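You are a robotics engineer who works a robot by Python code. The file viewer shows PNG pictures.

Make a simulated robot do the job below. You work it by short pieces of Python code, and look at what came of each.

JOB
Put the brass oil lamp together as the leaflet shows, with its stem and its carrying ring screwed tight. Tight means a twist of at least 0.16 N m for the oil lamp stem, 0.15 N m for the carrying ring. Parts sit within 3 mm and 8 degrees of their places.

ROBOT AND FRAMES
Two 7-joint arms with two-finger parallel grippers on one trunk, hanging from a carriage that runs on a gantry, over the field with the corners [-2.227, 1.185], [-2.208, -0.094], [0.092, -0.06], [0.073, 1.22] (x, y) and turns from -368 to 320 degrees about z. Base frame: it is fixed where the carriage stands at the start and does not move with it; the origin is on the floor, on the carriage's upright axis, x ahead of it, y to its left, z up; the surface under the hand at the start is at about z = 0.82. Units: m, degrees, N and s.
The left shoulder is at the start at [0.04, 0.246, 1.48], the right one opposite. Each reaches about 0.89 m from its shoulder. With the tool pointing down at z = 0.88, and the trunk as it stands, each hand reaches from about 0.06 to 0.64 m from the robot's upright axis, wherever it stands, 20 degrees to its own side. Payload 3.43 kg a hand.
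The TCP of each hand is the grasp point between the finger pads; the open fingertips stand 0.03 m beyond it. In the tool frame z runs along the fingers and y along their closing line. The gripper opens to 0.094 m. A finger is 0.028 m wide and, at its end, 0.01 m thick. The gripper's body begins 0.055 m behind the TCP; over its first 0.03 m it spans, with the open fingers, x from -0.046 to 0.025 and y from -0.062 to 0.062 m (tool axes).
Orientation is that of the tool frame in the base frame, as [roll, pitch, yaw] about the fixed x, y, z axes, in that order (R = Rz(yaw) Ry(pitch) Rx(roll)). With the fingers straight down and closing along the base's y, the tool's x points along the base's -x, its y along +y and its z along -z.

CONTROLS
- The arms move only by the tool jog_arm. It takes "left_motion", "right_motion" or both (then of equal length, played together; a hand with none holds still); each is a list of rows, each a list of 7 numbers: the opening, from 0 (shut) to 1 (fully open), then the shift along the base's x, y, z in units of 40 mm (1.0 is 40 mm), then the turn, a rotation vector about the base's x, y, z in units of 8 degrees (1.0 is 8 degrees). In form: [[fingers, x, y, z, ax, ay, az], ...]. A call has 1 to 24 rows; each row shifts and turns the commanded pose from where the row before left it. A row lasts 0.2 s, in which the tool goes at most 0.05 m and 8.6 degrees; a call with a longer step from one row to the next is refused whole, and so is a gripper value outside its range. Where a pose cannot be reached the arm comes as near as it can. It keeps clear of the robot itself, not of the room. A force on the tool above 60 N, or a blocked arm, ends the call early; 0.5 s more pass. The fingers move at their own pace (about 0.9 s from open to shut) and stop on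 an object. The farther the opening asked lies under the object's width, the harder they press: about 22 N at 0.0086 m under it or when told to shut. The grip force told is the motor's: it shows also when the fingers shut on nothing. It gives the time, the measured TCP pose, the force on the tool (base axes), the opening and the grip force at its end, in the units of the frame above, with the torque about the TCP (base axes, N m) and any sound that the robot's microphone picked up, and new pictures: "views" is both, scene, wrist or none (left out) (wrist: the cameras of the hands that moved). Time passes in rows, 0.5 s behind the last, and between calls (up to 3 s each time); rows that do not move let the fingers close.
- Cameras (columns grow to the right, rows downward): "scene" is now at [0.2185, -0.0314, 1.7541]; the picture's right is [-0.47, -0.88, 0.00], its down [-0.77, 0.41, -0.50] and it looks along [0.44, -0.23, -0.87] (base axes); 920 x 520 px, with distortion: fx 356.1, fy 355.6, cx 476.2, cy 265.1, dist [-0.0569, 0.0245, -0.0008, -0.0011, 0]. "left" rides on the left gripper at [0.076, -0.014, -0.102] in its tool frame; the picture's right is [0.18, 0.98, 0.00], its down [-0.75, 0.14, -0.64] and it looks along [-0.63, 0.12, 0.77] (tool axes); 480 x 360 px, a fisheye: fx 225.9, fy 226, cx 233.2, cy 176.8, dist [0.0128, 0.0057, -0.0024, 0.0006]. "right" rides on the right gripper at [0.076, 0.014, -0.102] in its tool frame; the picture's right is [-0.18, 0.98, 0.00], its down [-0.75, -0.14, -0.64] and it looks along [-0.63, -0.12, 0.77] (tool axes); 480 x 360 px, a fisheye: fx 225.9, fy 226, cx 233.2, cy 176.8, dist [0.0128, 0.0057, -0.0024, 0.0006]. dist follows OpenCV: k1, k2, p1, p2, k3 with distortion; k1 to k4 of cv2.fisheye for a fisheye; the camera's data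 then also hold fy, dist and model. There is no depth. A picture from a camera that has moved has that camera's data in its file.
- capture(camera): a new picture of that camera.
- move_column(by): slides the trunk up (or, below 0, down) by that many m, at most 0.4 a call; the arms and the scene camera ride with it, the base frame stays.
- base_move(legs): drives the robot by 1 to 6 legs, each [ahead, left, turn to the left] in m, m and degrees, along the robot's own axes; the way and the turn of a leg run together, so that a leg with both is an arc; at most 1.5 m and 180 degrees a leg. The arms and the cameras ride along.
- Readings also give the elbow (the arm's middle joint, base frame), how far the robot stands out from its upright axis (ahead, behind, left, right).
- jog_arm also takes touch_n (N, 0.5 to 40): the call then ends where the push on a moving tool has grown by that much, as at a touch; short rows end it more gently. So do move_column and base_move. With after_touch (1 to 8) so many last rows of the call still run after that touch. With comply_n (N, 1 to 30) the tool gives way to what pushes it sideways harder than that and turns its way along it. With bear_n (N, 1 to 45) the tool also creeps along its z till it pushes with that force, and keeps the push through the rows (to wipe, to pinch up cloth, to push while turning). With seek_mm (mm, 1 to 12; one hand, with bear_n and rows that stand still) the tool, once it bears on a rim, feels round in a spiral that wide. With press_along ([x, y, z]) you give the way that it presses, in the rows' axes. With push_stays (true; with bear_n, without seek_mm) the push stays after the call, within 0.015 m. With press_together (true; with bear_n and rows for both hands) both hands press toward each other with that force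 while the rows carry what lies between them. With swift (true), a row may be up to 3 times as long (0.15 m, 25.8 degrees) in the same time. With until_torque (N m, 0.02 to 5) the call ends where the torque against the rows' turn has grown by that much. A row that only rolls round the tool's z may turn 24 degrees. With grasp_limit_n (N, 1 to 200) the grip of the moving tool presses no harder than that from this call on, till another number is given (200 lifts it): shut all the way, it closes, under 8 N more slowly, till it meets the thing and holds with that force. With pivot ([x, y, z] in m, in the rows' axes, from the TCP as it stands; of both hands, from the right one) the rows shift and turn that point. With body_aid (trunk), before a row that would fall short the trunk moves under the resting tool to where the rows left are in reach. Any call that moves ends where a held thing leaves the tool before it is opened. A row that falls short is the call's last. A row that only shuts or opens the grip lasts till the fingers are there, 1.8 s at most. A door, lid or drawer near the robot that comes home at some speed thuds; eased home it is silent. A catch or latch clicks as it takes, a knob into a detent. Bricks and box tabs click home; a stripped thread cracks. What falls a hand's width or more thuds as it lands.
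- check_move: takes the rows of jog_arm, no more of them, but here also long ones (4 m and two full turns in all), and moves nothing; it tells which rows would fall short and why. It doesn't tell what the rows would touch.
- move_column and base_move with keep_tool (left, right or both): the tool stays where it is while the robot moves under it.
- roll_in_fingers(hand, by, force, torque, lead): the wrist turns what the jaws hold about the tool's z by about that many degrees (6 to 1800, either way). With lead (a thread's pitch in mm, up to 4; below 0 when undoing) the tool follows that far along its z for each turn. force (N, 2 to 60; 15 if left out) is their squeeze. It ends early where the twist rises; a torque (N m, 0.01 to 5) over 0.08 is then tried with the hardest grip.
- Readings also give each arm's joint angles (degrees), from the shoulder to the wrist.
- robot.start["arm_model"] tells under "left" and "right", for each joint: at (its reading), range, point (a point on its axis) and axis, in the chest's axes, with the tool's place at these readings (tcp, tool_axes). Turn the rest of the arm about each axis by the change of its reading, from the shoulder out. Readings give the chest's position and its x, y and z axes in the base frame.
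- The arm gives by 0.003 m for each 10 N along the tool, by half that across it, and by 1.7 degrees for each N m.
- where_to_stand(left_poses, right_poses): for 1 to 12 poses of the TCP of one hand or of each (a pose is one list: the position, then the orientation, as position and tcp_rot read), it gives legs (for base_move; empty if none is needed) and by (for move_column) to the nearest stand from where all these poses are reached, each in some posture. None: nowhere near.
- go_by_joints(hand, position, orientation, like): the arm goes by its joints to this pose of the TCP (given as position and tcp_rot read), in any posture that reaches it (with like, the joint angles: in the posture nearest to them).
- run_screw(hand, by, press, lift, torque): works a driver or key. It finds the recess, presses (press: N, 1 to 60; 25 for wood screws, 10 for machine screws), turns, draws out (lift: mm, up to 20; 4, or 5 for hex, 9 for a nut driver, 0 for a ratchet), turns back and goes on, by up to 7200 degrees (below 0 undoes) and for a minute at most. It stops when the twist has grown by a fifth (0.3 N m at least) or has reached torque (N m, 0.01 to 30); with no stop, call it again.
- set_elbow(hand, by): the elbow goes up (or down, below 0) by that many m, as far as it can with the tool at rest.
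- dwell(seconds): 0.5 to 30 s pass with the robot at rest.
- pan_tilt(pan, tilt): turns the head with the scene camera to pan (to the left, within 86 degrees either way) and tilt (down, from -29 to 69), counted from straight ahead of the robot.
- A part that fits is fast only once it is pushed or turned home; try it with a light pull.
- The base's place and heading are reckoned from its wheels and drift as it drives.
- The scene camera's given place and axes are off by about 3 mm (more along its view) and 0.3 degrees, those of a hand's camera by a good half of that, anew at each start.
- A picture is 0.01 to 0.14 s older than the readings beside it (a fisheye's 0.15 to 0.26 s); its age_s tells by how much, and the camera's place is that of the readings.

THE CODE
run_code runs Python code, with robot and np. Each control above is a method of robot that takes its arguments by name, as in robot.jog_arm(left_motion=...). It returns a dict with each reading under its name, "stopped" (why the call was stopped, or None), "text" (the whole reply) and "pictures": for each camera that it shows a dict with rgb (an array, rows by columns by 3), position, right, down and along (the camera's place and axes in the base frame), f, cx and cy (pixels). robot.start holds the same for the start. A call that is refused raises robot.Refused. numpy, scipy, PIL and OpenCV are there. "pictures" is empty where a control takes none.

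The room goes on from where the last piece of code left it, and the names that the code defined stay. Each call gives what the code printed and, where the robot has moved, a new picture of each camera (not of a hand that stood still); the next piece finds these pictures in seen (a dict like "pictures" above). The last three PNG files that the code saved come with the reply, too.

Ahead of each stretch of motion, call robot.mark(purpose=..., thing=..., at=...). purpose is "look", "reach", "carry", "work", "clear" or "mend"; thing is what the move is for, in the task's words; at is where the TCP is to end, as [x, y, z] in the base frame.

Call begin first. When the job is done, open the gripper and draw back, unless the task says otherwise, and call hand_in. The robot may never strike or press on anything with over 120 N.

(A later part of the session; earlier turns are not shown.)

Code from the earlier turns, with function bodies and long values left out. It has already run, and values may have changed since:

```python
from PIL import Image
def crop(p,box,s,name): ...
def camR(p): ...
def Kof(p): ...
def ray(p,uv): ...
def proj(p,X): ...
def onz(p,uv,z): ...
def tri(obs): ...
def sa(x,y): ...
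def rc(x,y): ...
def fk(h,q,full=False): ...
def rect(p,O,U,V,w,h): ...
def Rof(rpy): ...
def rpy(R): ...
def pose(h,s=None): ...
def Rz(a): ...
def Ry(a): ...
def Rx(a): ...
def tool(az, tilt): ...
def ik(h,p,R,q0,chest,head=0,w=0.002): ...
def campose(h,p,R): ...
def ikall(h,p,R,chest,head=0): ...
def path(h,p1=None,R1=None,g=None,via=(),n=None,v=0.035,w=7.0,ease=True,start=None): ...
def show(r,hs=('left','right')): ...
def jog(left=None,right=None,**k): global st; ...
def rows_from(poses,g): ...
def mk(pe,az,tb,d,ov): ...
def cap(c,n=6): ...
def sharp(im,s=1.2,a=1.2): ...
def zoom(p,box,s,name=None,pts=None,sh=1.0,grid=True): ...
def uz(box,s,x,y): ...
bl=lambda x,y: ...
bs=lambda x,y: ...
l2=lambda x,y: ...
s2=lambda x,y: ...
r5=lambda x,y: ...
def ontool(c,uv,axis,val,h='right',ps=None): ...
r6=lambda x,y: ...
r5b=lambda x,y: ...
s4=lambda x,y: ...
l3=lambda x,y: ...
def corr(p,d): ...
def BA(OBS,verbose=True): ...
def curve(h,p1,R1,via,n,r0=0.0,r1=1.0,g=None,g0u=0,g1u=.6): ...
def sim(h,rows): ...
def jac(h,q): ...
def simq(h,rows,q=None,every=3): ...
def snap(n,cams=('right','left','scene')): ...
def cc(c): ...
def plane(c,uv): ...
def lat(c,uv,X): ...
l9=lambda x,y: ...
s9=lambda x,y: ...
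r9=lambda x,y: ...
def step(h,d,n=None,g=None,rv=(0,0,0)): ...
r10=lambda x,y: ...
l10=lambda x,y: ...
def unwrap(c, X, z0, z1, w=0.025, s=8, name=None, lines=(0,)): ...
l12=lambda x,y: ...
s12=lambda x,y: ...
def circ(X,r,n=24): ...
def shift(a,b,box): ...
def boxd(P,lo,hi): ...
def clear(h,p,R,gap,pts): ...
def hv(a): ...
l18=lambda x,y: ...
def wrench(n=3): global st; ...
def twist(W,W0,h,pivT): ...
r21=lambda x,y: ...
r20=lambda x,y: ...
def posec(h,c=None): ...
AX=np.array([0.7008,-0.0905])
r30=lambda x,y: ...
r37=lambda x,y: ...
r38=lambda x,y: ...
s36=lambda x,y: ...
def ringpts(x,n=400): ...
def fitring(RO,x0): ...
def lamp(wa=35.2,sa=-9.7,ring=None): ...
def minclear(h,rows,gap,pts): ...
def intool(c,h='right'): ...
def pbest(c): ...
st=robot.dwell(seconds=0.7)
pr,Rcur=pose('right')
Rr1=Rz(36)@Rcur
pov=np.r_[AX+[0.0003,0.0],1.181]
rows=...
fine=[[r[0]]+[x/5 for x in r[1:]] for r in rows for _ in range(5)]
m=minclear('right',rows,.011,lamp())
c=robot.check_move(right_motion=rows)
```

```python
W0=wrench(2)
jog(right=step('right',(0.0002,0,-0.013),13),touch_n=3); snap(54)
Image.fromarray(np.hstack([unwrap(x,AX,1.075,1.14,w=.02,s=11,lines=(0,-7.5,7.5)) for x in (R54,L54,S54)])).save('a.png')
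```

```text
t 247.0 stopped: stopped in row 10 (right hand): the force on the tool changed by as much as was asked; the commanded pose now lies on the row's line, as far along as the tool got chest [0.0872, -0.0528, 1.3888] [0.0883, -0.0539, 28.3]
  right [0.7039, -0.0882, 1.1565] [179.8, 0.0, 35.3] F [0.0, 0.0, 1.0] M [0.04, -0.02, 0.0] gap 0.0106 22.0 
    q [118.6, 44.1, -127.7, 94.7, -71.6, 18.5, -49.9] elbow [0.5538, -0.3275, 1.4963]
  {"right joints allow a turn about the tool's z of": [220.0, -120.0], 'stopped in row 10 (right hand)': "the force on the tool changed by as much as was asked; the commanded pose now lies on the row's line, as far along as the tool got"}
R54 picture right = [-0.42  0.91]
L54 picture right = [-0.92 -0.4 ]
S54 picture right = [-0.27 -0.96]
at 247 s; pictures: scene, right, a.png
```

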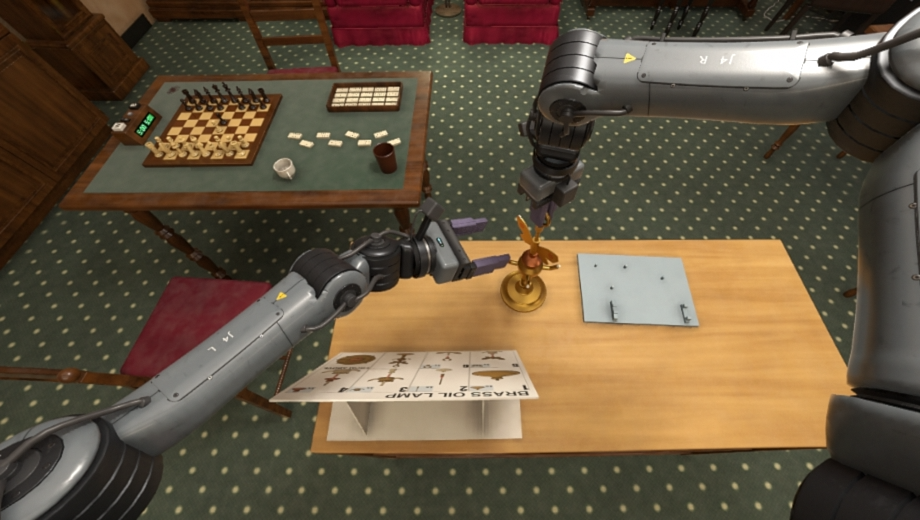

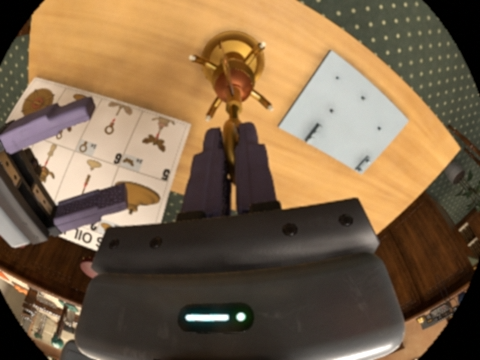

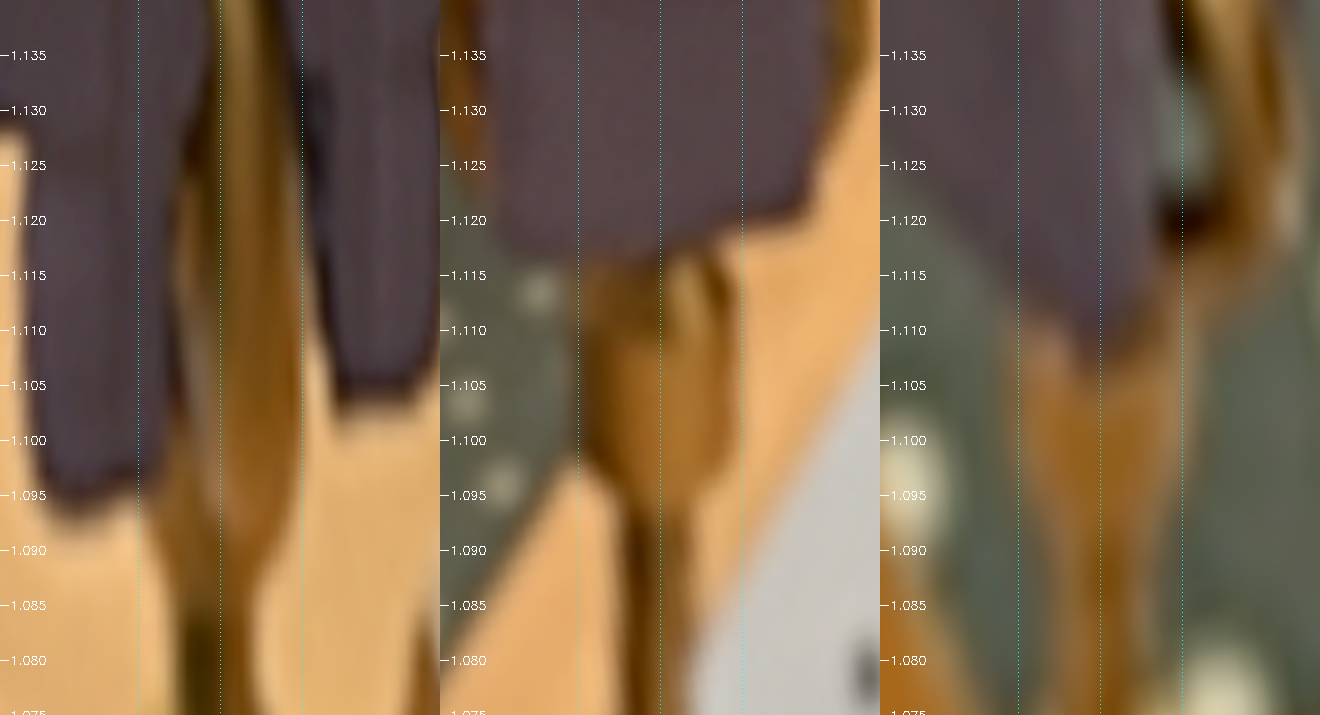

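```python
robot.mark(purpose='work',thing='carrying ring',at=[0.702,-0.09,1.151])
rows=step('right',(0,-0.0003,-0.0006),1)+step('right',(0,0,-0.0006),12,rv=(0,0,-180))
c=robot.check_move(right_motion=rows); print(c['text'])
if 'every row' in c['text']:
    jog(right=rows,until_torque=0.12); snap(55)
    Image.fromarray(np.hstack([unwrap(x,AX,1.075,1.14,w=.02,s=11,lines=(0,-7.5,7.5)) for x in (L54,L55,S55)])).save('a.png')
    print('foot',shift(L54,L55,(180,175,242,200)),'font',shift(L54,L55,(198,135,240,170)),'wing',shift(L54,L55,(170,90,280,128)))
```

```text
every row is in reach
t 250.0 stopped: None chest [0.0877, -0.0533, 1.3874] [0.0882, -0.0539, 28.3]
  right [0.7023, -0.0922, 1.1604] [179.7, 0.0, -145.0] F [-5.0, -0.2, 7.4] M [-0.05, 0.09, 0.05] gap 0.0074 21.8 
    q [115.1, 46.0, -121.4, 93.7, -76.0, 16.6, 128.4] elbow [0.5587, -0.3343, 1.4793]
  {"right joints allow a turn about the tool's z of": [40.0, -300.0]}
L54 picture right = [-0.92 -0.4 ]
L55 picture right = [-0.92 -0.4 ]
S55 picture right = [-0.27 -0.96]
foot (array([-0.13,  0.05]), 0.996) font (array([-0.58, -0.18]), 0.987) wing (array([-0.73, -0.08]), 0.991)
at 250 s; pictures: scene, right, a.png
```

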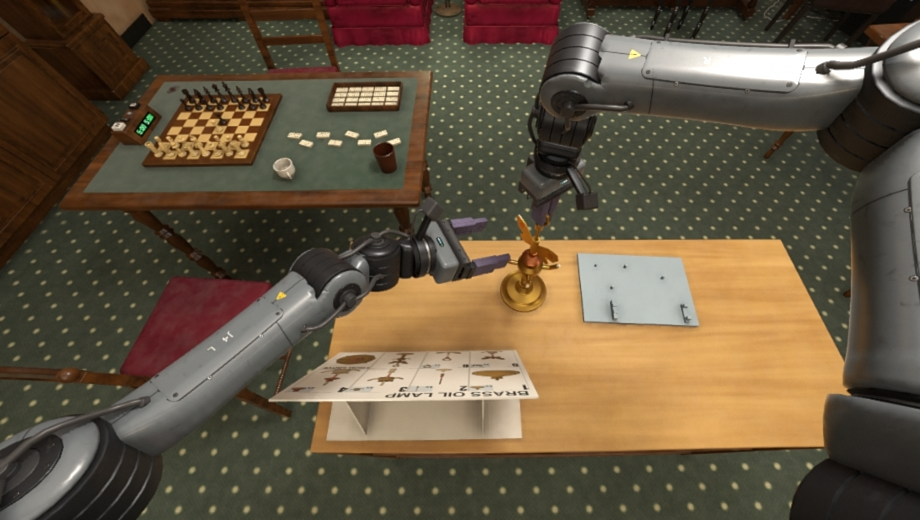

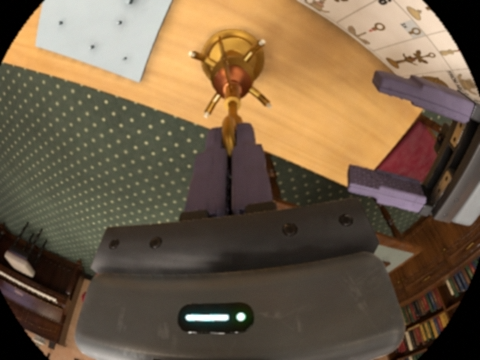

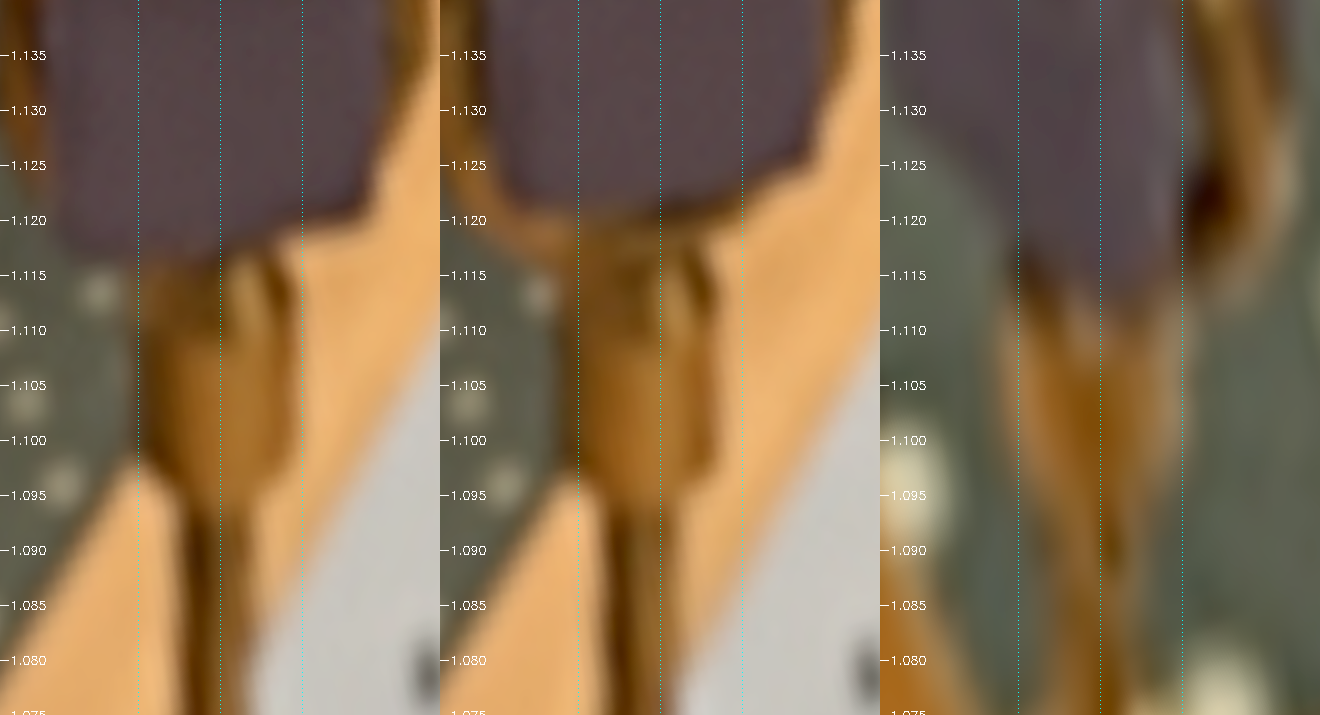

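```python
jog(right=step('right',(-0.0015,-0.0003,0.0025),2)+step('right',(0,0,0),2)); snap(56)
print('wing',shift(L54,L56,(170,90,280,128)))
Image.fromarray(np.hstack([unwrap(x,AX,1.075,1.14,w=.02,s=11,lines=(0,-7.5,7.5)) for x in (L54,L56,S56)])).save('a.png')
```

```text
t 250.9 stopped: None chest [0.0877, -0.0532, 1.3873] [0.0883, -0.0539, 28.3]
  right [0.7015, -0.0909, 1.1585] [179.7, 0.0, -145.0] F [-2.1, -0.5, -0.1] M [0.04, -0.1, 0.02] gap 0.0074 22.1 
    q [115.1, 46.3, -121.3, 94.1, -76.0, 16.3, 128.7] elbow [0.557, -0.3357, 1.4799]
  {'left_mean force': [0.47, 0.58, -0.26], 'right_mean force': [-2.24, 0.06, 0.51], "right joints allow a turn about the tool's z of": [40.0, -300.0]}
wing (array([-0.19, -0.03]), 0.998)
L54 picture right = [-0.92 -0.4 ]
L56 picture right = [-0.92 -0.4 ]
S56 picture right = [-0.27 -0.96]
at 251 s; pictures: scene, a.png
```

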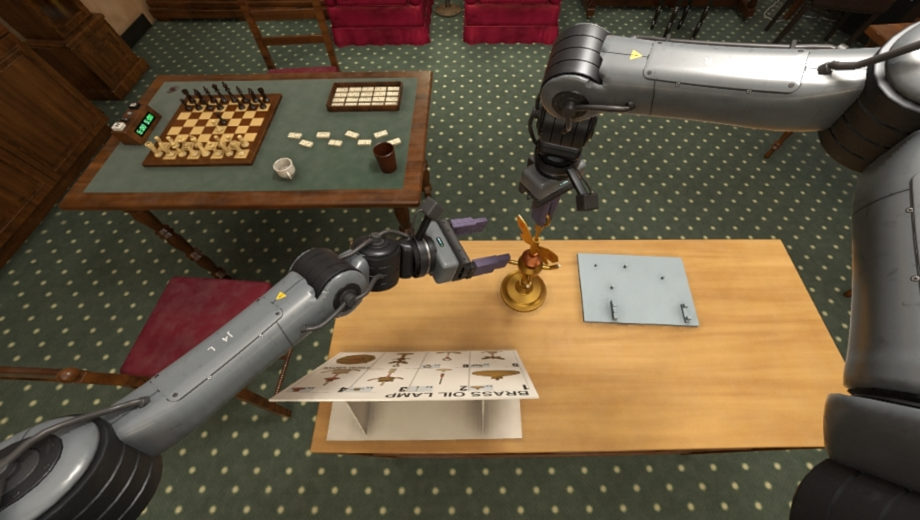

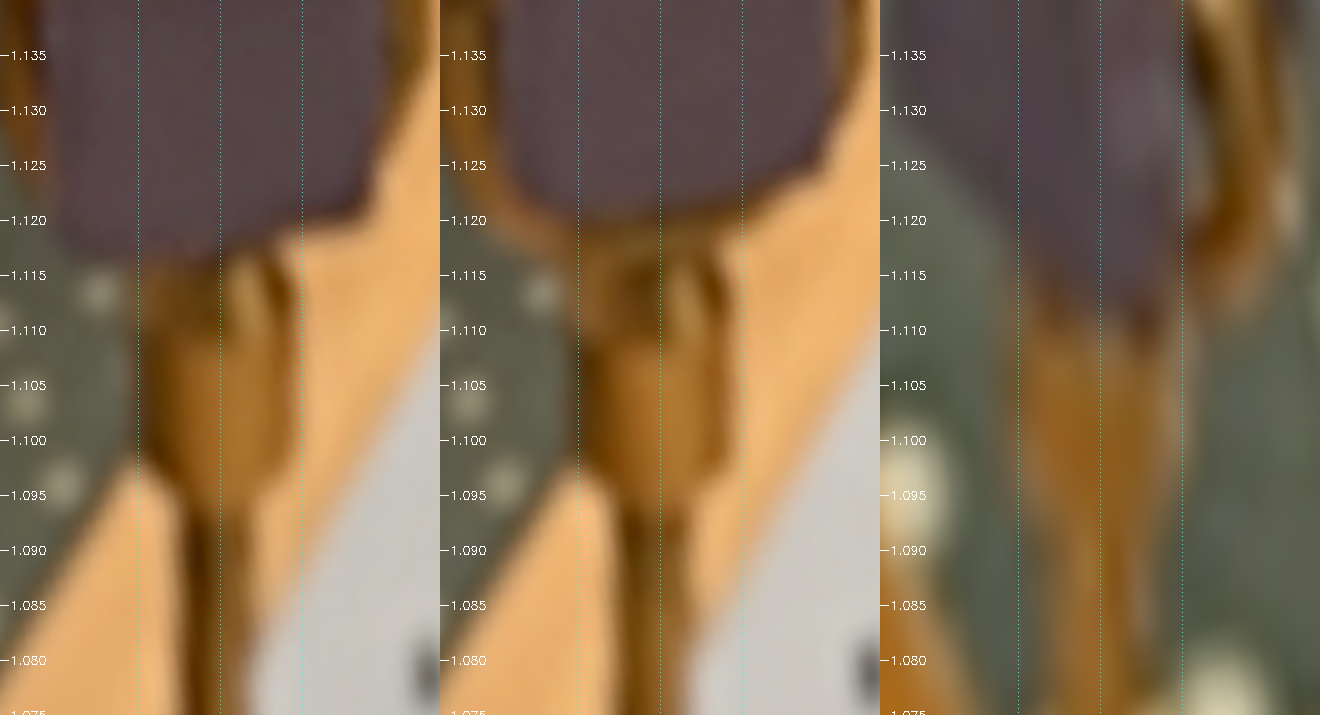

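```python
def back(dxy=(0,0,0),a=180):
    n=int(np.ceil(a/22.6))
    return step('right',(0,0,0),1,g=0.62)+step('right',(0,0,0),n,g=0.62,rv=(0,0,a))+step('right',dxy,1,g=0.3)+step('right',(0,0,0),1,g=0)
def stroke(dxy=(0,0,0),n=12,lead=0.0005,tq=0.09):
    jog(right=back(dxy))
    if st['stopped'] or not 0.005<st['right_finger_gap']<0.012 or np.linalg.norm(st['right_wrist_force'])>7: return False
    jog(right=step('right',(0,0,-lead),n,rv=(0,0,-180)),until_torque=tq)
    return st['stopped'] is None
ok=stroke((-0.0004,0,0.0005))
snap(57); print('collar',shift(L56,L57,(222,70,244,88)),'wing',shift(L54,L57,(170,90,280,128)))
if ok and np.linalg.norm(st['right_wrist_force'][:2])<4.5:
    ok=stroke(); snap(58); print('collar',shift(L56,L58,(222,70,244,88)),'wing',shift(L54,L58,(170,90,280,128)))
    Image.fromarray(np.hstack([unwrap(x,AX,1.075,1.14,w=.02,s=11,lines=(0,-7.5,7.5)) for x in (L56,L57,L58)])).save('a.png')
```

```text
t 254.9 stopped: None chest [0.088, -0.0533, 1.3874] [0.0883, -0.0539, 28.3]
  right [0.7006, -0.0899, 1.1602] [179.7, 0.2, 35.4] F [0.4, -1.5, 0.3] M [-0.01, 0.01, 0.0] gap 0.0074 22.4 
    q [120.7, 43.1, -130.5, 95.3, -70.0, 20.0, -48.9] elbow [0.555, -0.3267, 1.5065]
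  {"right joints allow a turn about the tool's z of": [220.0, -130.0]}
t 257.7 stopped: None chest [0.0879, -0.0532, 1.3879] [0.0883, -0.0539, 28.4]
  right [0.6996, -0.0909, 1.1606] [179.7, 0.1, -145.0] F [-0.8, -1.1, -0.2] M [0.03, -0.01, 0.01] gap 0.0074 21.4 
    q [115.3, 46.3, -121.6, 94.5, -75.8, 16.2, 128.9] elbow [0.5557, -0.3372, 1.4799]
  {"right joints allow a turn about the tool's z of": [40.0, -300.0]}
collar (array([-0.09,  0.69]), 0.994) wing (array([-0.22,  0.37]), 0.996)
t 261.6 stopped: None chest [0.0887, -0.0526, 1.3887] [0.0883, -0.0539, 28.3]
  right [0.7001, -0.0905, 1.1611] [179.8, 0.1, 35.2] F [0.1, -1.3, -0.2] M [-0.01, 0.03, 0.01] gap 0.0074 22.6 
    q [121.3, 43.0, -131.5, 95.6, -69.2, 20.4, -48.6] elbow [0.5495, -0.3259, 1.511]
  {'left_mean force': [-0.16, 0.22, 0.12], 'right_mean force': [0.36, -0.36, 0.01], "right joints allow a turn about the tool's z of": [220.0, -130.0]}
t 264.4 stopped: None chest [0.0883, -0.0527, 1.3883] [0.0883, -0.0539, 28.3]
  right [0.7, -0.0906, 1.1594] [180.0, -0.1, -145.0] F [-2.5, -2.1, -0.1] M [0.01, -0.02, 0.05] gap 0.0074 22.3 
    q [115.9, 45.7, -122.6, 94.2, -75.2, 16.8, 129.1] elbow [0.5521, -0.3343, 1.4869]
  {"right joints allow a turn about the tool's z of": [40.0, -300.0]}
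collar (array([-0.4 ,  0.73]), 0.995) wing (array([-0.31,  0.05]), 0.997)
L56 picture right = [-0.92 -0.4 ]
L57 picture right = [-0.92 -0.4 ]
L58 picture right = [-0.92 -0.4 ]
at 264 s; pictures: scene, a.png
```

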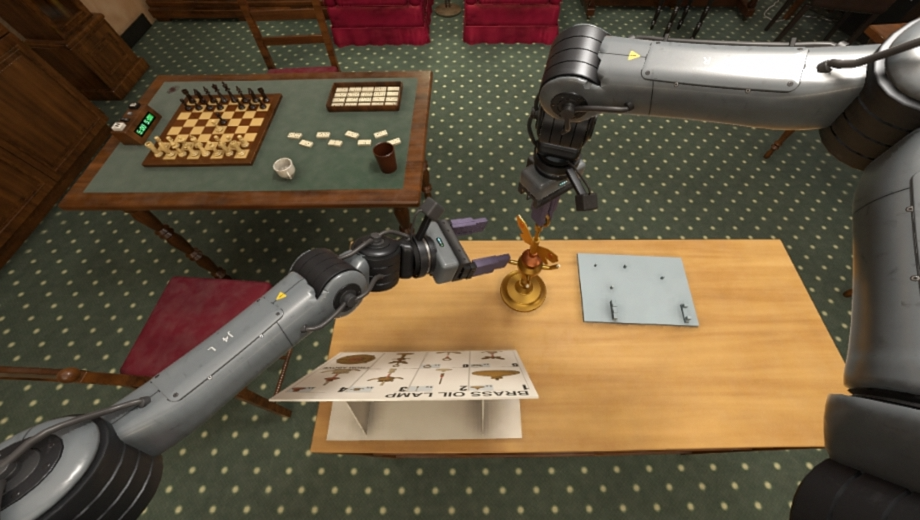

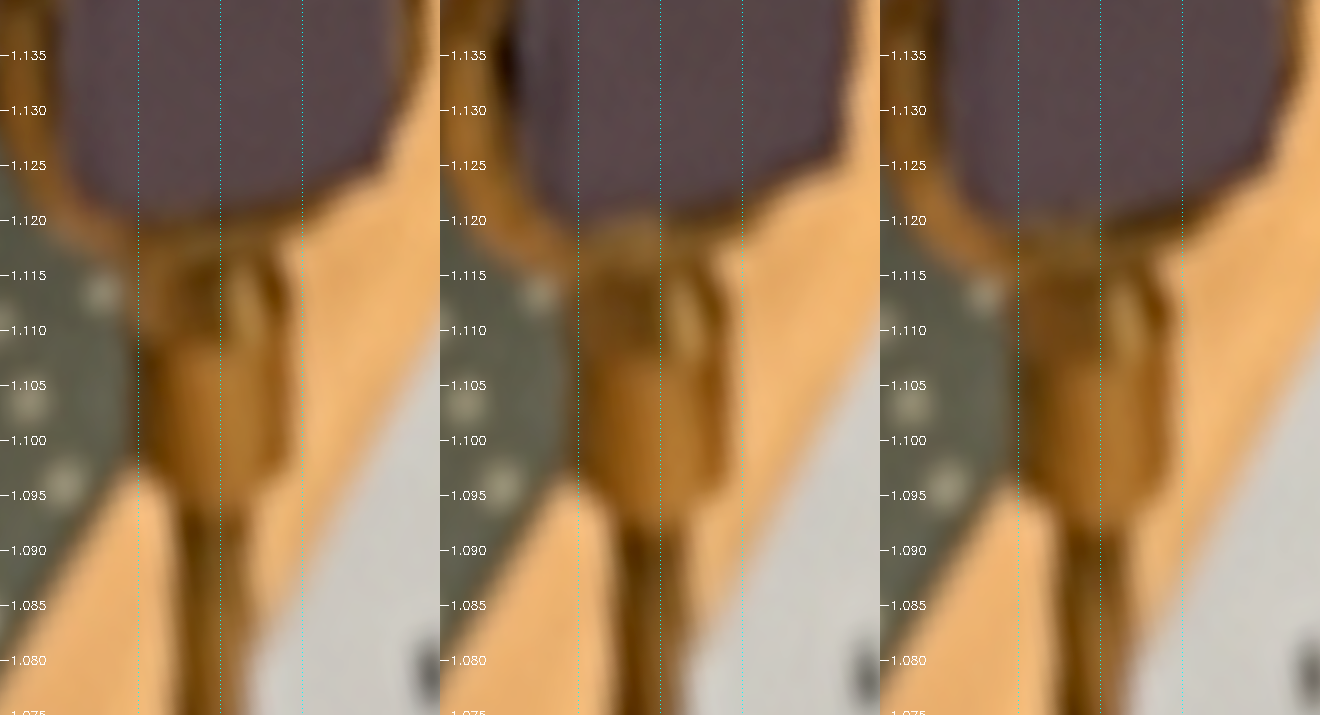

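```python
for i in range(6):
    ok=stroke((-0.0003,-0.0003,0) if i==0 else (0,0,0),n=12 if i<3 else 16,lead=0.00045,tq=0.1)
    snap(59,('left',)); print(i,'collar',shift(L56,L59,(222,70,244,88)),'wing',shift(L54,L59,(170,90,280,128)))
    if not ok or np.linalg.norm(st['right_wrist_force'])>6: break
snap(59)
Image.fromarray(np.hstack([unwrap(x,AX,1.075,1.14,w=.02,s=11,lines=(0,-7.5,7.5)) for x in (L52,L58,L59)])).save('a.png')
```

```text
t 268.8 stopped: None chest [0.0879, -0.0523, 1.387] [0.0883, -0.0539, 28.3]
  right [0.7005, -0.0902, 1.1597] [179.7, 0.2, 35.3] F [-0.2, -0.1, 0.0] M [0.0, -0.01, 0.01] gap 0.0074 21.6 
    q [120.7, 43.2, -130.5, 95.2, -70.0, 20.0, -49.1] elbow [0.5547, -0.3228, 1.5034]
  {"right joints allow a turn about the tool's z of": [220.0, -120.0]}
t 271.6 stopped: None chest [0.0858, -0.0537, 1.3886] [0.0882, -0.0539, 28.3]
  right [0.7, -0.0914, 1.1593] [180.0, -0.2, -144.7] F [-1.4, -2.2, 0.1] M [0.01, 0.03, 0.05] gap 0.0073 21.9 
    q [114.7, 46.2, -120.8, 94.1, -76.4, 16.0, 128.5] elbow [0.558, -0.334, 1.4802]
  {"right joints allow a turn about the tool's z of": [40.0, -300.0]}
0 collar (array([-0.35,  1.28]), 0.991) wing (array([-0.27,  0.35]), 0.995)
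t 275.5 stopped: None chest [0.086, -0.0535, 1.3885] [0.0883, -0.0539, 28.3]
  right [0.7003, -0.0915, 1.1589] [179.7, 0.3, 35.3] F [0.2, -0.5, 0.1] M [0.0, -0.01, -0.01] gap 0.0074 21.6 
    q [121.9, 42.5, -132.9, 95.7, -68.2, 20.8, -48.3] elbow [0.55, -0.3249, 1.5113]
  {'left_mean force': [0.11, 0.27, 0.16], 'right_mean force': [-0.25, 0.36, 0.0], "right joints allow a turn about the tool's z of": [220.0, -120.0]}
t 278.3 stopped: None chest [0.0858, -0.0532, 1.3883] [0.0883, -0.0539, 28.4]
  right [0.7009, -0.0908, 1.1582] [179.9, 0.2, -144.8] F [1.9, 1.8, -2.2] M [0.12, -0.09, 0.03] gap 0.0074 22.4 
    q [115.6, 46.2, -122.2, 94.6, -75.3, 16.2, 129.0] elbow [0.5514, -0.3374, 1.4833]
  {"right joints allow a turn about the tool's z of": [40.0, -300.0]}
1 collar (array([0.51, 1.39]), 0.98) wing (array([0.4 , 0.28]), 0.995)
t 282.5 stopped: None chest [0.0859, -0.0535, 1.3889] [0.0883, -0.0539, 28.3]
  right [0.7006, -0.0908, 1.1598] [179.9, 0.1, 35.4] F [-1.1, 0.6, 0.7] M [0.0, 0.01, -0.07] gap 0.0073 21.9 
    q [121.1, 43.1, -131.4, 95.6, -69.1, 20.2, -48.9] elbow [0.5501, -0.3249, 1.5042]
  {'left_mean force': [-0.22, 0.39, -0.37], 'right_mean force': [-0.63, 0.15, 0.11], "right joints allow a turn about the tool's z of": [220.0, -120.0]}
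t 285.3 stopped: None chest [0.0889, -0.0526, 1.3872] [0.0883, -0.0539, 28.4]
  right [0.7004, -0.0906, 1.159] [179.9, 0.1, -144.7] F [1.2, -1.7, 0.3] M [-0.12, 0.08, 0.01] gap 0.0073 22.0 
    q [114.6, 46.6, -120.4, 94.5, -76.5, 15.6, 128.7] elbow [0.5585, -0.3365, 1.4778]
  {"right joints allow a turn about the tool's z of": [40.0, -310.0]}
2 collar (array([0.1, 2.3]), 0.97) wing (array([0.05, 0.75]), 0.993)
t 289.4 stopped: None chest [0.0886, -0.0529, 1.3893] [0.0883, -0.0539, 28.3]
  right [0.7012, -0.091, 1.1577] [179.8, 0.2, 35.4] F [-0.3, -0.3, -0.8] M [0.02, -0.01, 0.03] gap 0.0074 22.4 
    q [121.5, 42.6, -132.4, 95.5, -68.5, 20.7, -48.6] elbow [0.5485, -0.324, 1.5106]
  {'left_mean force': [0.26, 0.04, 0.5], 'right_mean force': [-0.34, 0.11, 0.2], "right joints allow a turn about the tool's z of": [220.0, -130.0]}
t 293.0 stopped: None chest [0.0875, -0.0518, 1.3886] [0.0883, -0.0539, 28.4]
  right [0.7004, -0.0909, 1.1577] [179.7, 0.1, -144.7] F [2.5, -0.5, -3.0] M [0.01, -0.02, 0.02] gap 0.0074 21.9 
    q [116.6, 45.8, -123.8, 94.9, -74.1, 16.9, 129.4] elbow [0.555, -0.3344, 1.4855]
  {"right joints allow a turn about the tool's z of": [40.0, -300.0]}
3 collar (array([-0.28,  1.92]), 0.979) wing (array([-0.12,  0.25]), 0.996)
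t 297.2 stopped: None chest [0.0883, -0.0528, 1.3882] [0.0883, -0.0539, 28.4]
  right [0.701, -0.091, 1.1584] [179.8, 0.2, 35.1] F [0.0, 0.4, 0.5] M [-0.01, -0.01, 0.04] gap 0.0073 21.9 
    q [120.9, 43.2, -131.1, 95.6, -69.5, 20.0, -48.6] elbow [0.5507, -0.327, 1.5071]
  {'left_mean force': [0.24, 0.13, 0.15], 'right_mean force': [0.11, 0.37, 0.16], "right joints allow a turn about the tool's z of": [220.0, -130.0]}
t 300.9 stopped: stopped in row 16 (right hand): the torque grew by the amount asked; the commanded pose is now the measured one chest [0.0877, -0.0523, 1.3888] [0.0883, -0.0539, 28.3]
  right [0.7013, -0.0907, 1.158] [179.9, 0.2, -130.7] F [1.0, -0.9, 0.6] M [-0.01, -0.03, -0.19] gap 0.0073 22.2 
    q [115.3, 46.2, -121.8, 94.5, -75.5, 16.2, 114.9] elbow [0.5542, -0.3366, 1.4803]
  {"right joints allow a turn about the tool's z of": [60.0, -290.0], 'stopped in row 16 (right hand)': 'the torque grew by the amount asked; the commanded pose is now the measured one'}
4 collar (array([0.12, 2.29]), 0.969) wing (array([0.23, 0.29]), 0.996)
L52 picture right = [-0.92 -0.4 ]
L58 picture right = [-0.92 -0.4 ]
L59 picture right = [-0.92 -0.4 ]
at 301 s; pictures: scene, right, a.png
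```

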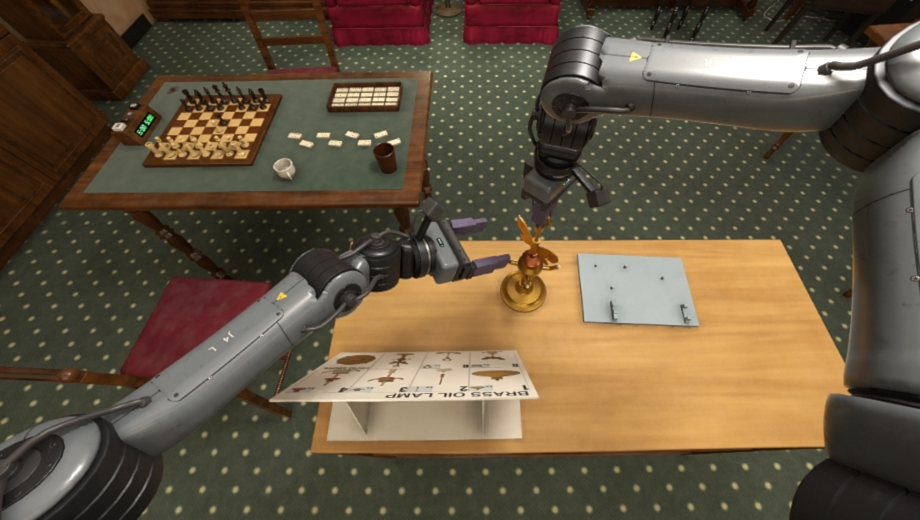

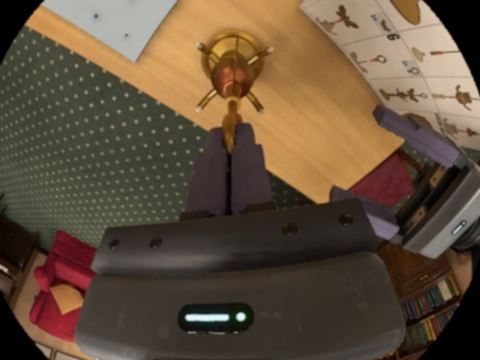

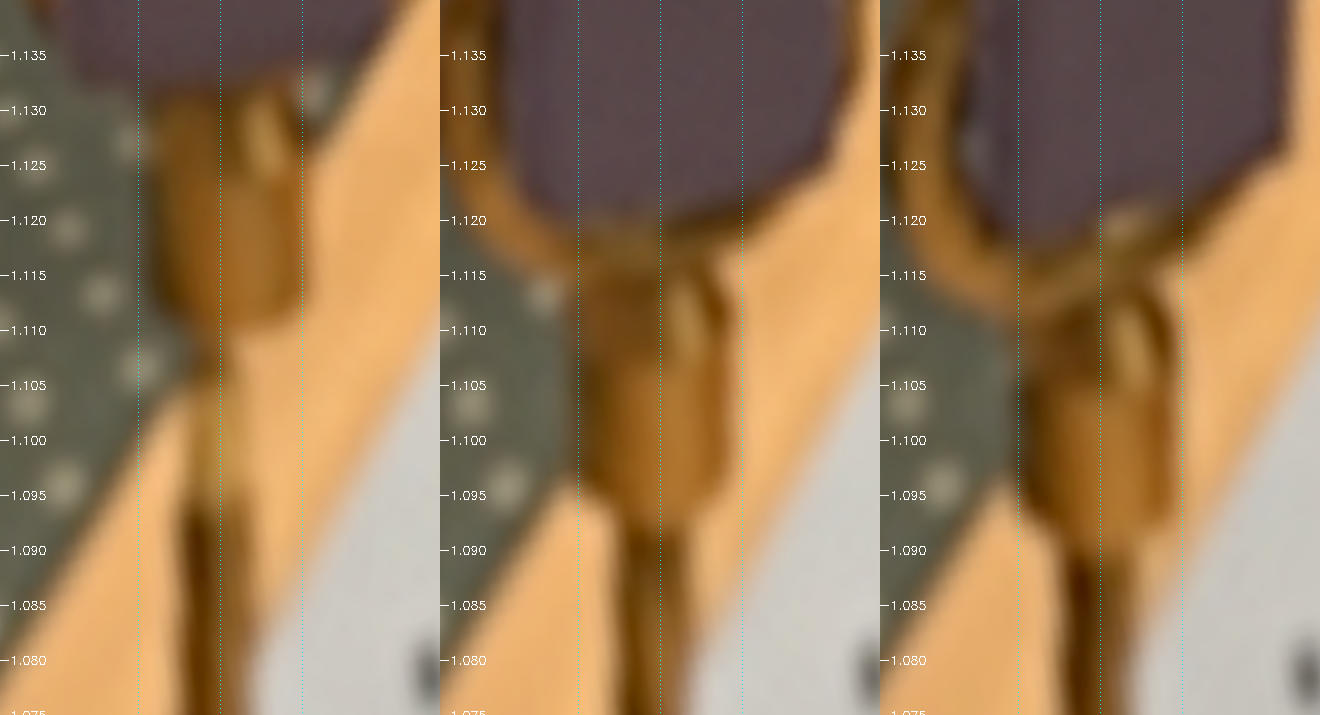

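```python
def spots(c):
    out=[]
    for box in [(178,95,199,113),(255,101,274,117)]:
        d,_=shift(L47,c,box); out.append(d)
    return out
def spotuv(c,box):
    x0,y0,x1,y1=box; a=c['rgb'][y0:y1,x0:x1].astype(float); w=np.clip((a[...,0]-a[...,1])/(a[...,0]+1)-0.0,0,None); w=np.clip(w-(w.max()+np.median(w))/2,0,None)
    yy,xx=np.mgrid[y0:y1,x0:x1]; return (xx*w).sum()/w.sum(),(yy*w).sum()/w.sum()
s0=[np.array(spotuv(L47,b)) for b in [(180,97,197,111),(257,103,272,115)]]
def wingaz(c):
    a,b=[onz(cc(L47),u+d,1.059) for u,d in zip(s0,spots(c))]; return round(float(np.degrees(np.arctan2(*(a-b)[1::-1]))),1),(a+b)[:2]/2
print(s0,wingaz(L47),wingaz(L58),wingaz(L59))
def ease(a,dz=0):
    w=np.array([.8,1,1,1,1,.8,.6,.4,.25,.15,.1]); w=w/w.sum()*a
    return [[0,0,0,(dz/3/.04 if i<3 else 0),0,0,-x/8] for i,x in enumerate(w)]
jog(right=ease(6,-0.0022),until_torque=0.55)
W=wrench(4); print(W['right'],W['right'].mean(0)-W0['right'].mean(0),W0['right'].mean(0)); snap(60); print(wingaz(L60))
```

```text
[array([188.3367, 104.0658]), array([264.34 , 109.351])] (35.0, array([ 0.7019, -0.0916])) (34.8, array([ 0.702, -0.091])) (34.5, array([ 0.7012, -0.0912]))
t 303.2 stopped: None chest [0.0879, -0.0525, 1.3888] [0.0882, -0.0539, 28.3]
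  right [0.7006, -0.0903, 1.1591] [-180.0, 0.1, -136.1] F [-1.3, -1.5, 6.7] M [-0.09, 0.0, 0.22] gap 0.0073 21.7 
    q [114.7, 46.2, -120.8, 94.2, -76.2, 15.7, 120.0] elbow [0.5559, -0.334, 1.4791]
  {"right joints allow a turn about the tool's z of": [50.0, -300.0]}
[[-2.01 -1.47  7.44 -0.05  0.06  0.2 ]
 [-1.56 -1.57  7.51 -0.02  0.03  0.21]
 [-1.81 -1.78  7.52  0.   -0.01  0.26]
 [-1.71 -1.26  7.26 -0.01  0.01  0.21]] [-1.7825 -1.29    7.7575 -0.04    0.0275  0.215 ] [ 0.01  -0.23  -0.325  0.02  -0.005  0.005]
(34.4, array([ 0.7012, -0.0909]))
at 305 s; pictures: scene, right
```

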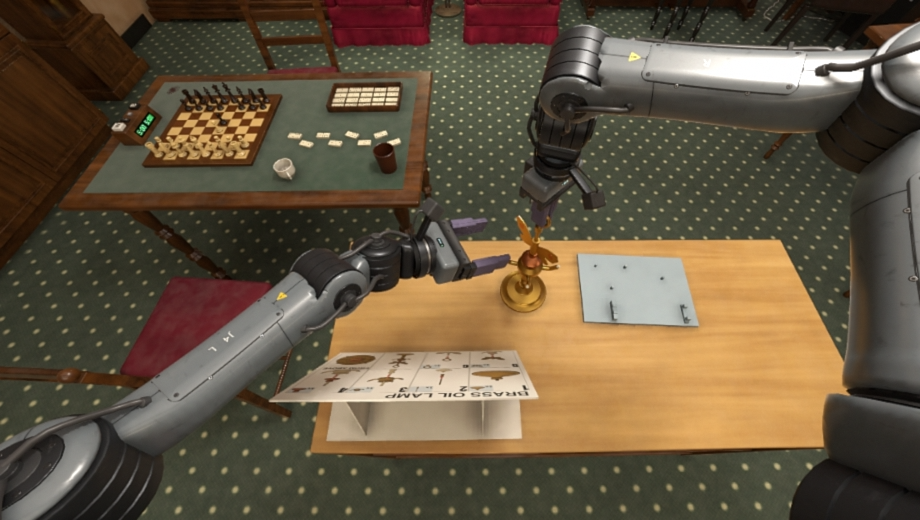

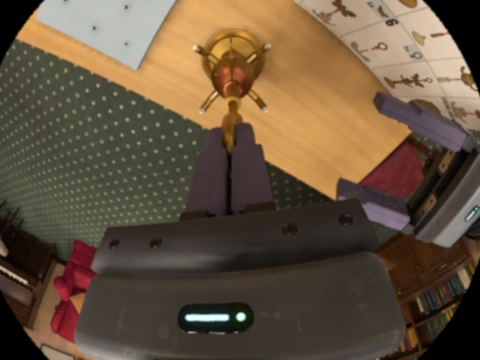

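```python
jog(right=ease(4),until_torque=0.16); print([l for l in st['text'].split('\n') if 'sound' in l or 'heard' in l])
W=wrench(4); print(W['right'],W['right'].mean(0)-W0['right'].mean(0)); snap(61); print(wingaz(L61))
```

```text
t 307.5 stopped: None chest [0.088, -0.0525, 1.3888] [0.0883, -0.0539, 28.4]
  right [0.7003, -0.0904, 1.159] [-180.0, 0.2, -139.7] F [0.2, -1.4, 4.4] M [-0.04, 0.0, 0.27] gap 0.0073 21.5 
    q [114.4, 46.5, -120.2, 94.4, -76.6, 15.3, 123.5] elbow [0.5565, -0.3334, 1.4747]
  {"right joints allow a turn about the tool's z of": [50.0, -300.0]}
[]
[[ 0.73 -1.45  4.84 -0.03  0.01  0.27]
 [ 0.34 -1.18  4.65 -0.06  0.02  0.2 ]
 [ 0.49 -1.22  4.22 -0.04  0.    0.23]
 [ 0.9  -1.17  5.02 -0.04  0.    0.24]] [ 0.605  -1.025   5.0075 -0.0625  0.0125  0.23  ]
(34.3, array([ 0.7008, -0.0907]))
at 310 s; pictures: scene, right
```

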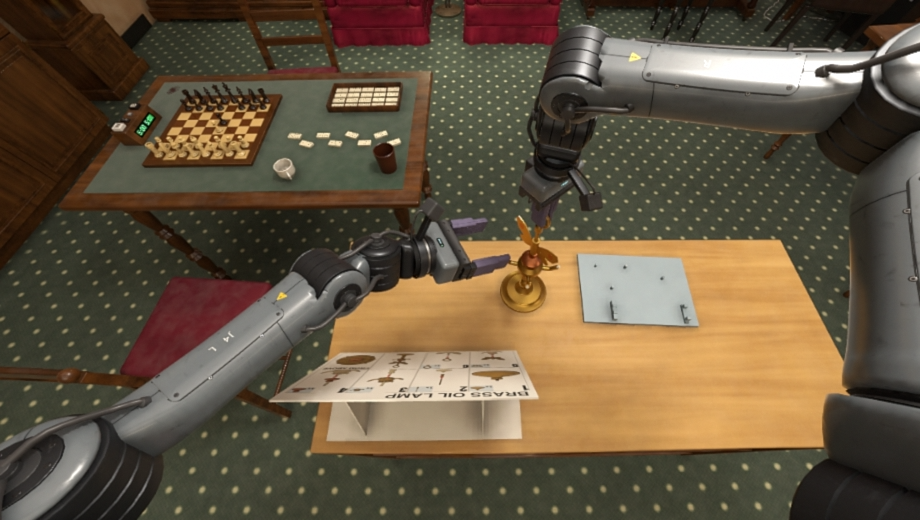

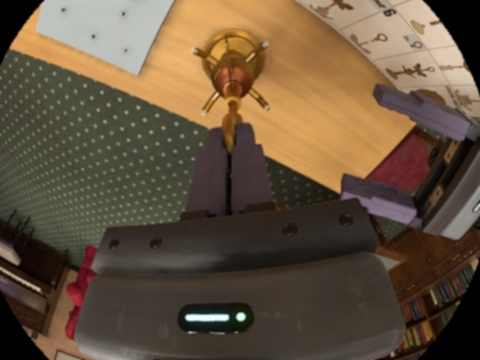

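```python
jog(right=ease(3),until_torque=0.16)
W=wrench(3); print(W['right'].mean(0)-W0['right'].mean(0)); print(wingaz(cap('left')))
robot.mark(purpose='clear',thing='carrying ring',at=[0.62,-0.26,1.25])
jog(right=step('right',(0,0,0),1,g=0.62))
pr,Rcur=pose('right')
rowsR=curve('right',(0.64,-0.24,1.24),tool(235,-15),[pr+[0,0,0.13]],9,r0=.35,g=1.0,g0u=.3,g1u=1)
pl,_=pose('left')
rowsL=curve('left',pl+0.06*hv(110)+[0,0,0.05],pose('left')[1],[],9,g=1.0)
m=minclear('right',rowsR,.058,lamp(34.3,-10,38)); c=robot.check_move(right_motion=rowsR,left_motion=rowsL); print(m,c['text'])
snap(62)
if 'every row' in c['text'] and m.min()>0.012:
    jog(right=rowsR,left=rowsL); snap(63)
    zoom(L63,(160,30,300,200),6,'a.png'); zoom(R63,(150,50,320,215),6,'b.png'); zoom(R62,(185,20,285,180),6,'c.png')
```

```text
t 311.8 stopped: None chest [0.0879, -0.0522, 1.3883] [0.0883, -0.0539, 28.3]
  right [0.6997, -0.0909, 1.159] [179.8, 0.4, -142.9] F [-0.1, 1.1, 3.8] M [-0.1, 0.1, 0.26] gap 0.0073 22.4 
    q [115.1, 46.4, -121.4, 94.5, -75.8, 16.0, 126.9] elbow [0.5536, -0.3386, 1.4834]
  {"right joints allow a turn about the tool's z of": [40.0, -300.0]}
[-0.38    1.0833  4.2383 -0.0767  0.0717  0.2183]
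(34.3, array([ 0.7012, -0.0912]))
t 315.3 stopped: None chest [0.0877, -0.0523, 1.3883] [0.0883, -0.0539, 28.3]
  right [0.6997, -0.0907, 1.1591] [-180.0, 0.1, -142.6] F [0.3, -0.7, -0.8] M [0.02, -0.03, -0.02] gap 0.0576 0.1 
    q [115.1, 46.3, -121.3, 94.4, -75.9, 16.0, 126.6] elbow [0.5572, -0.3359, 1.4811]
  {'left_mean force': [-0.1, 0.01, 0.08], 'right_mean force': [-0.08, 0.32, 0.11], "right joints allow a turn about the tool's z of": [40.0, -300.0]}
[0.063 0.12  0.028] right hand would fall short: row 9 (row 9: joint 3, 5 at its end (1 is at the shoulder); short by 0.008 m and 2.0 degrees; another posture of the arm reaches the last pose; with body_aid the robot looks for a place from which the rows are in reach)
at 315 s; pictures: scene, right
```

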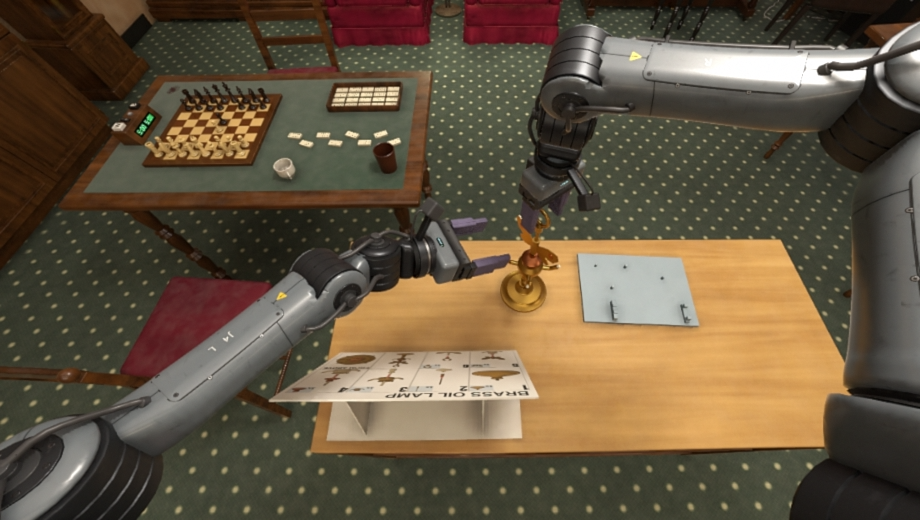

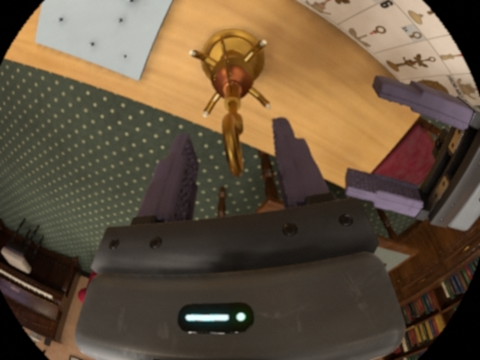

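```python
rowsR=curve('right',(0.605,-0.195,1.16),tool(230,-42),[pr+0.05*hv(217)+[0,0,0.06]],9,r0=.15,g=1.0,g0u=.1,g1u=.9)
rowsL=curve('left',pl+0.06*hv(100)+[0,0,0.03],pose('left')[1],[],9,g=1.0)
m=minclear('right',rowsR,.058,lamp(34.3,-10,38)); c=robot.check_move(right_motion=rowsR,left_motion=rowsL); print(m,c['text'])
if 'every row' in c['text'] and m.min()>0.012:
    robot.mark(purpose='clear',thing='carrying ring',at=[0.605,-0.195,1.16])
    jog(right=rowsR,left=rowsL); snap(63)
    Image.fromarray(np.hstack([unwrap(x,AX,.80,1.17,w=.08,s=3,lines=()) for x in (R63,L63)])).save('a.png')
    unwrap(R63,AX,.925,1.045,w=.045,s=9,lines=(),name='b.png')
    zoom(cc(R62),(185,20,285,180),6,'c.png',pts=list(ringpts(np.r_[AX,1.132,37.4,.0176],40))+[np.r_[AX,.976]+.0635*hv(a-10.5) for a in (0,90,180,270)]+[np.r_[AX,1.077]+s*.06*hv(34.3) for s in (1,-1)])
```

```text
[0.062 0.12  0.028] every row is in reach
t 317.5 stopped: None chest [0.0876, -0.0538, 1.3876] [0.0883, -0.0539, 28.4]
  left [0.6276, 0.0782, 1.1672] [-179.9, -68.1, -62.7] F [-0.2, -0.8, 0.8] M [-0.03, -0.01, -0.01] gap 0.0929 0.1 
    q [80.5, 20.0, -96.2, 82.7, -17.3, 23.1, -109.2] elbow [0.2494, 0.4112, 1.3308]
  right [0.6052, -0.1948, 1.1577] [179.2, 42.1, -131.4] F [-0.3, 0.6, -1.1] M [0.0, -0.01, -0.01] gap 0.0937 0.1 
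    q [122.5, 110.0, -122.1, 139.0, -54.7, -13.4, 93.9] elbow [0.3375, -0.569, 1.3259]
  {"left joints allow a turn about the tool's z of": [100.0, -320.0], "right joints allow a turn about the tool's z of": [80.0, -260.0]}
R63 picture right = [ 0.71 -0.71]
L63 picture right = [-0.94 -0.35]
R63 picture right = [ 0.71 -0.71]
at 318 s; pictures: scene, right, left, a.png, b.png, c.png
```

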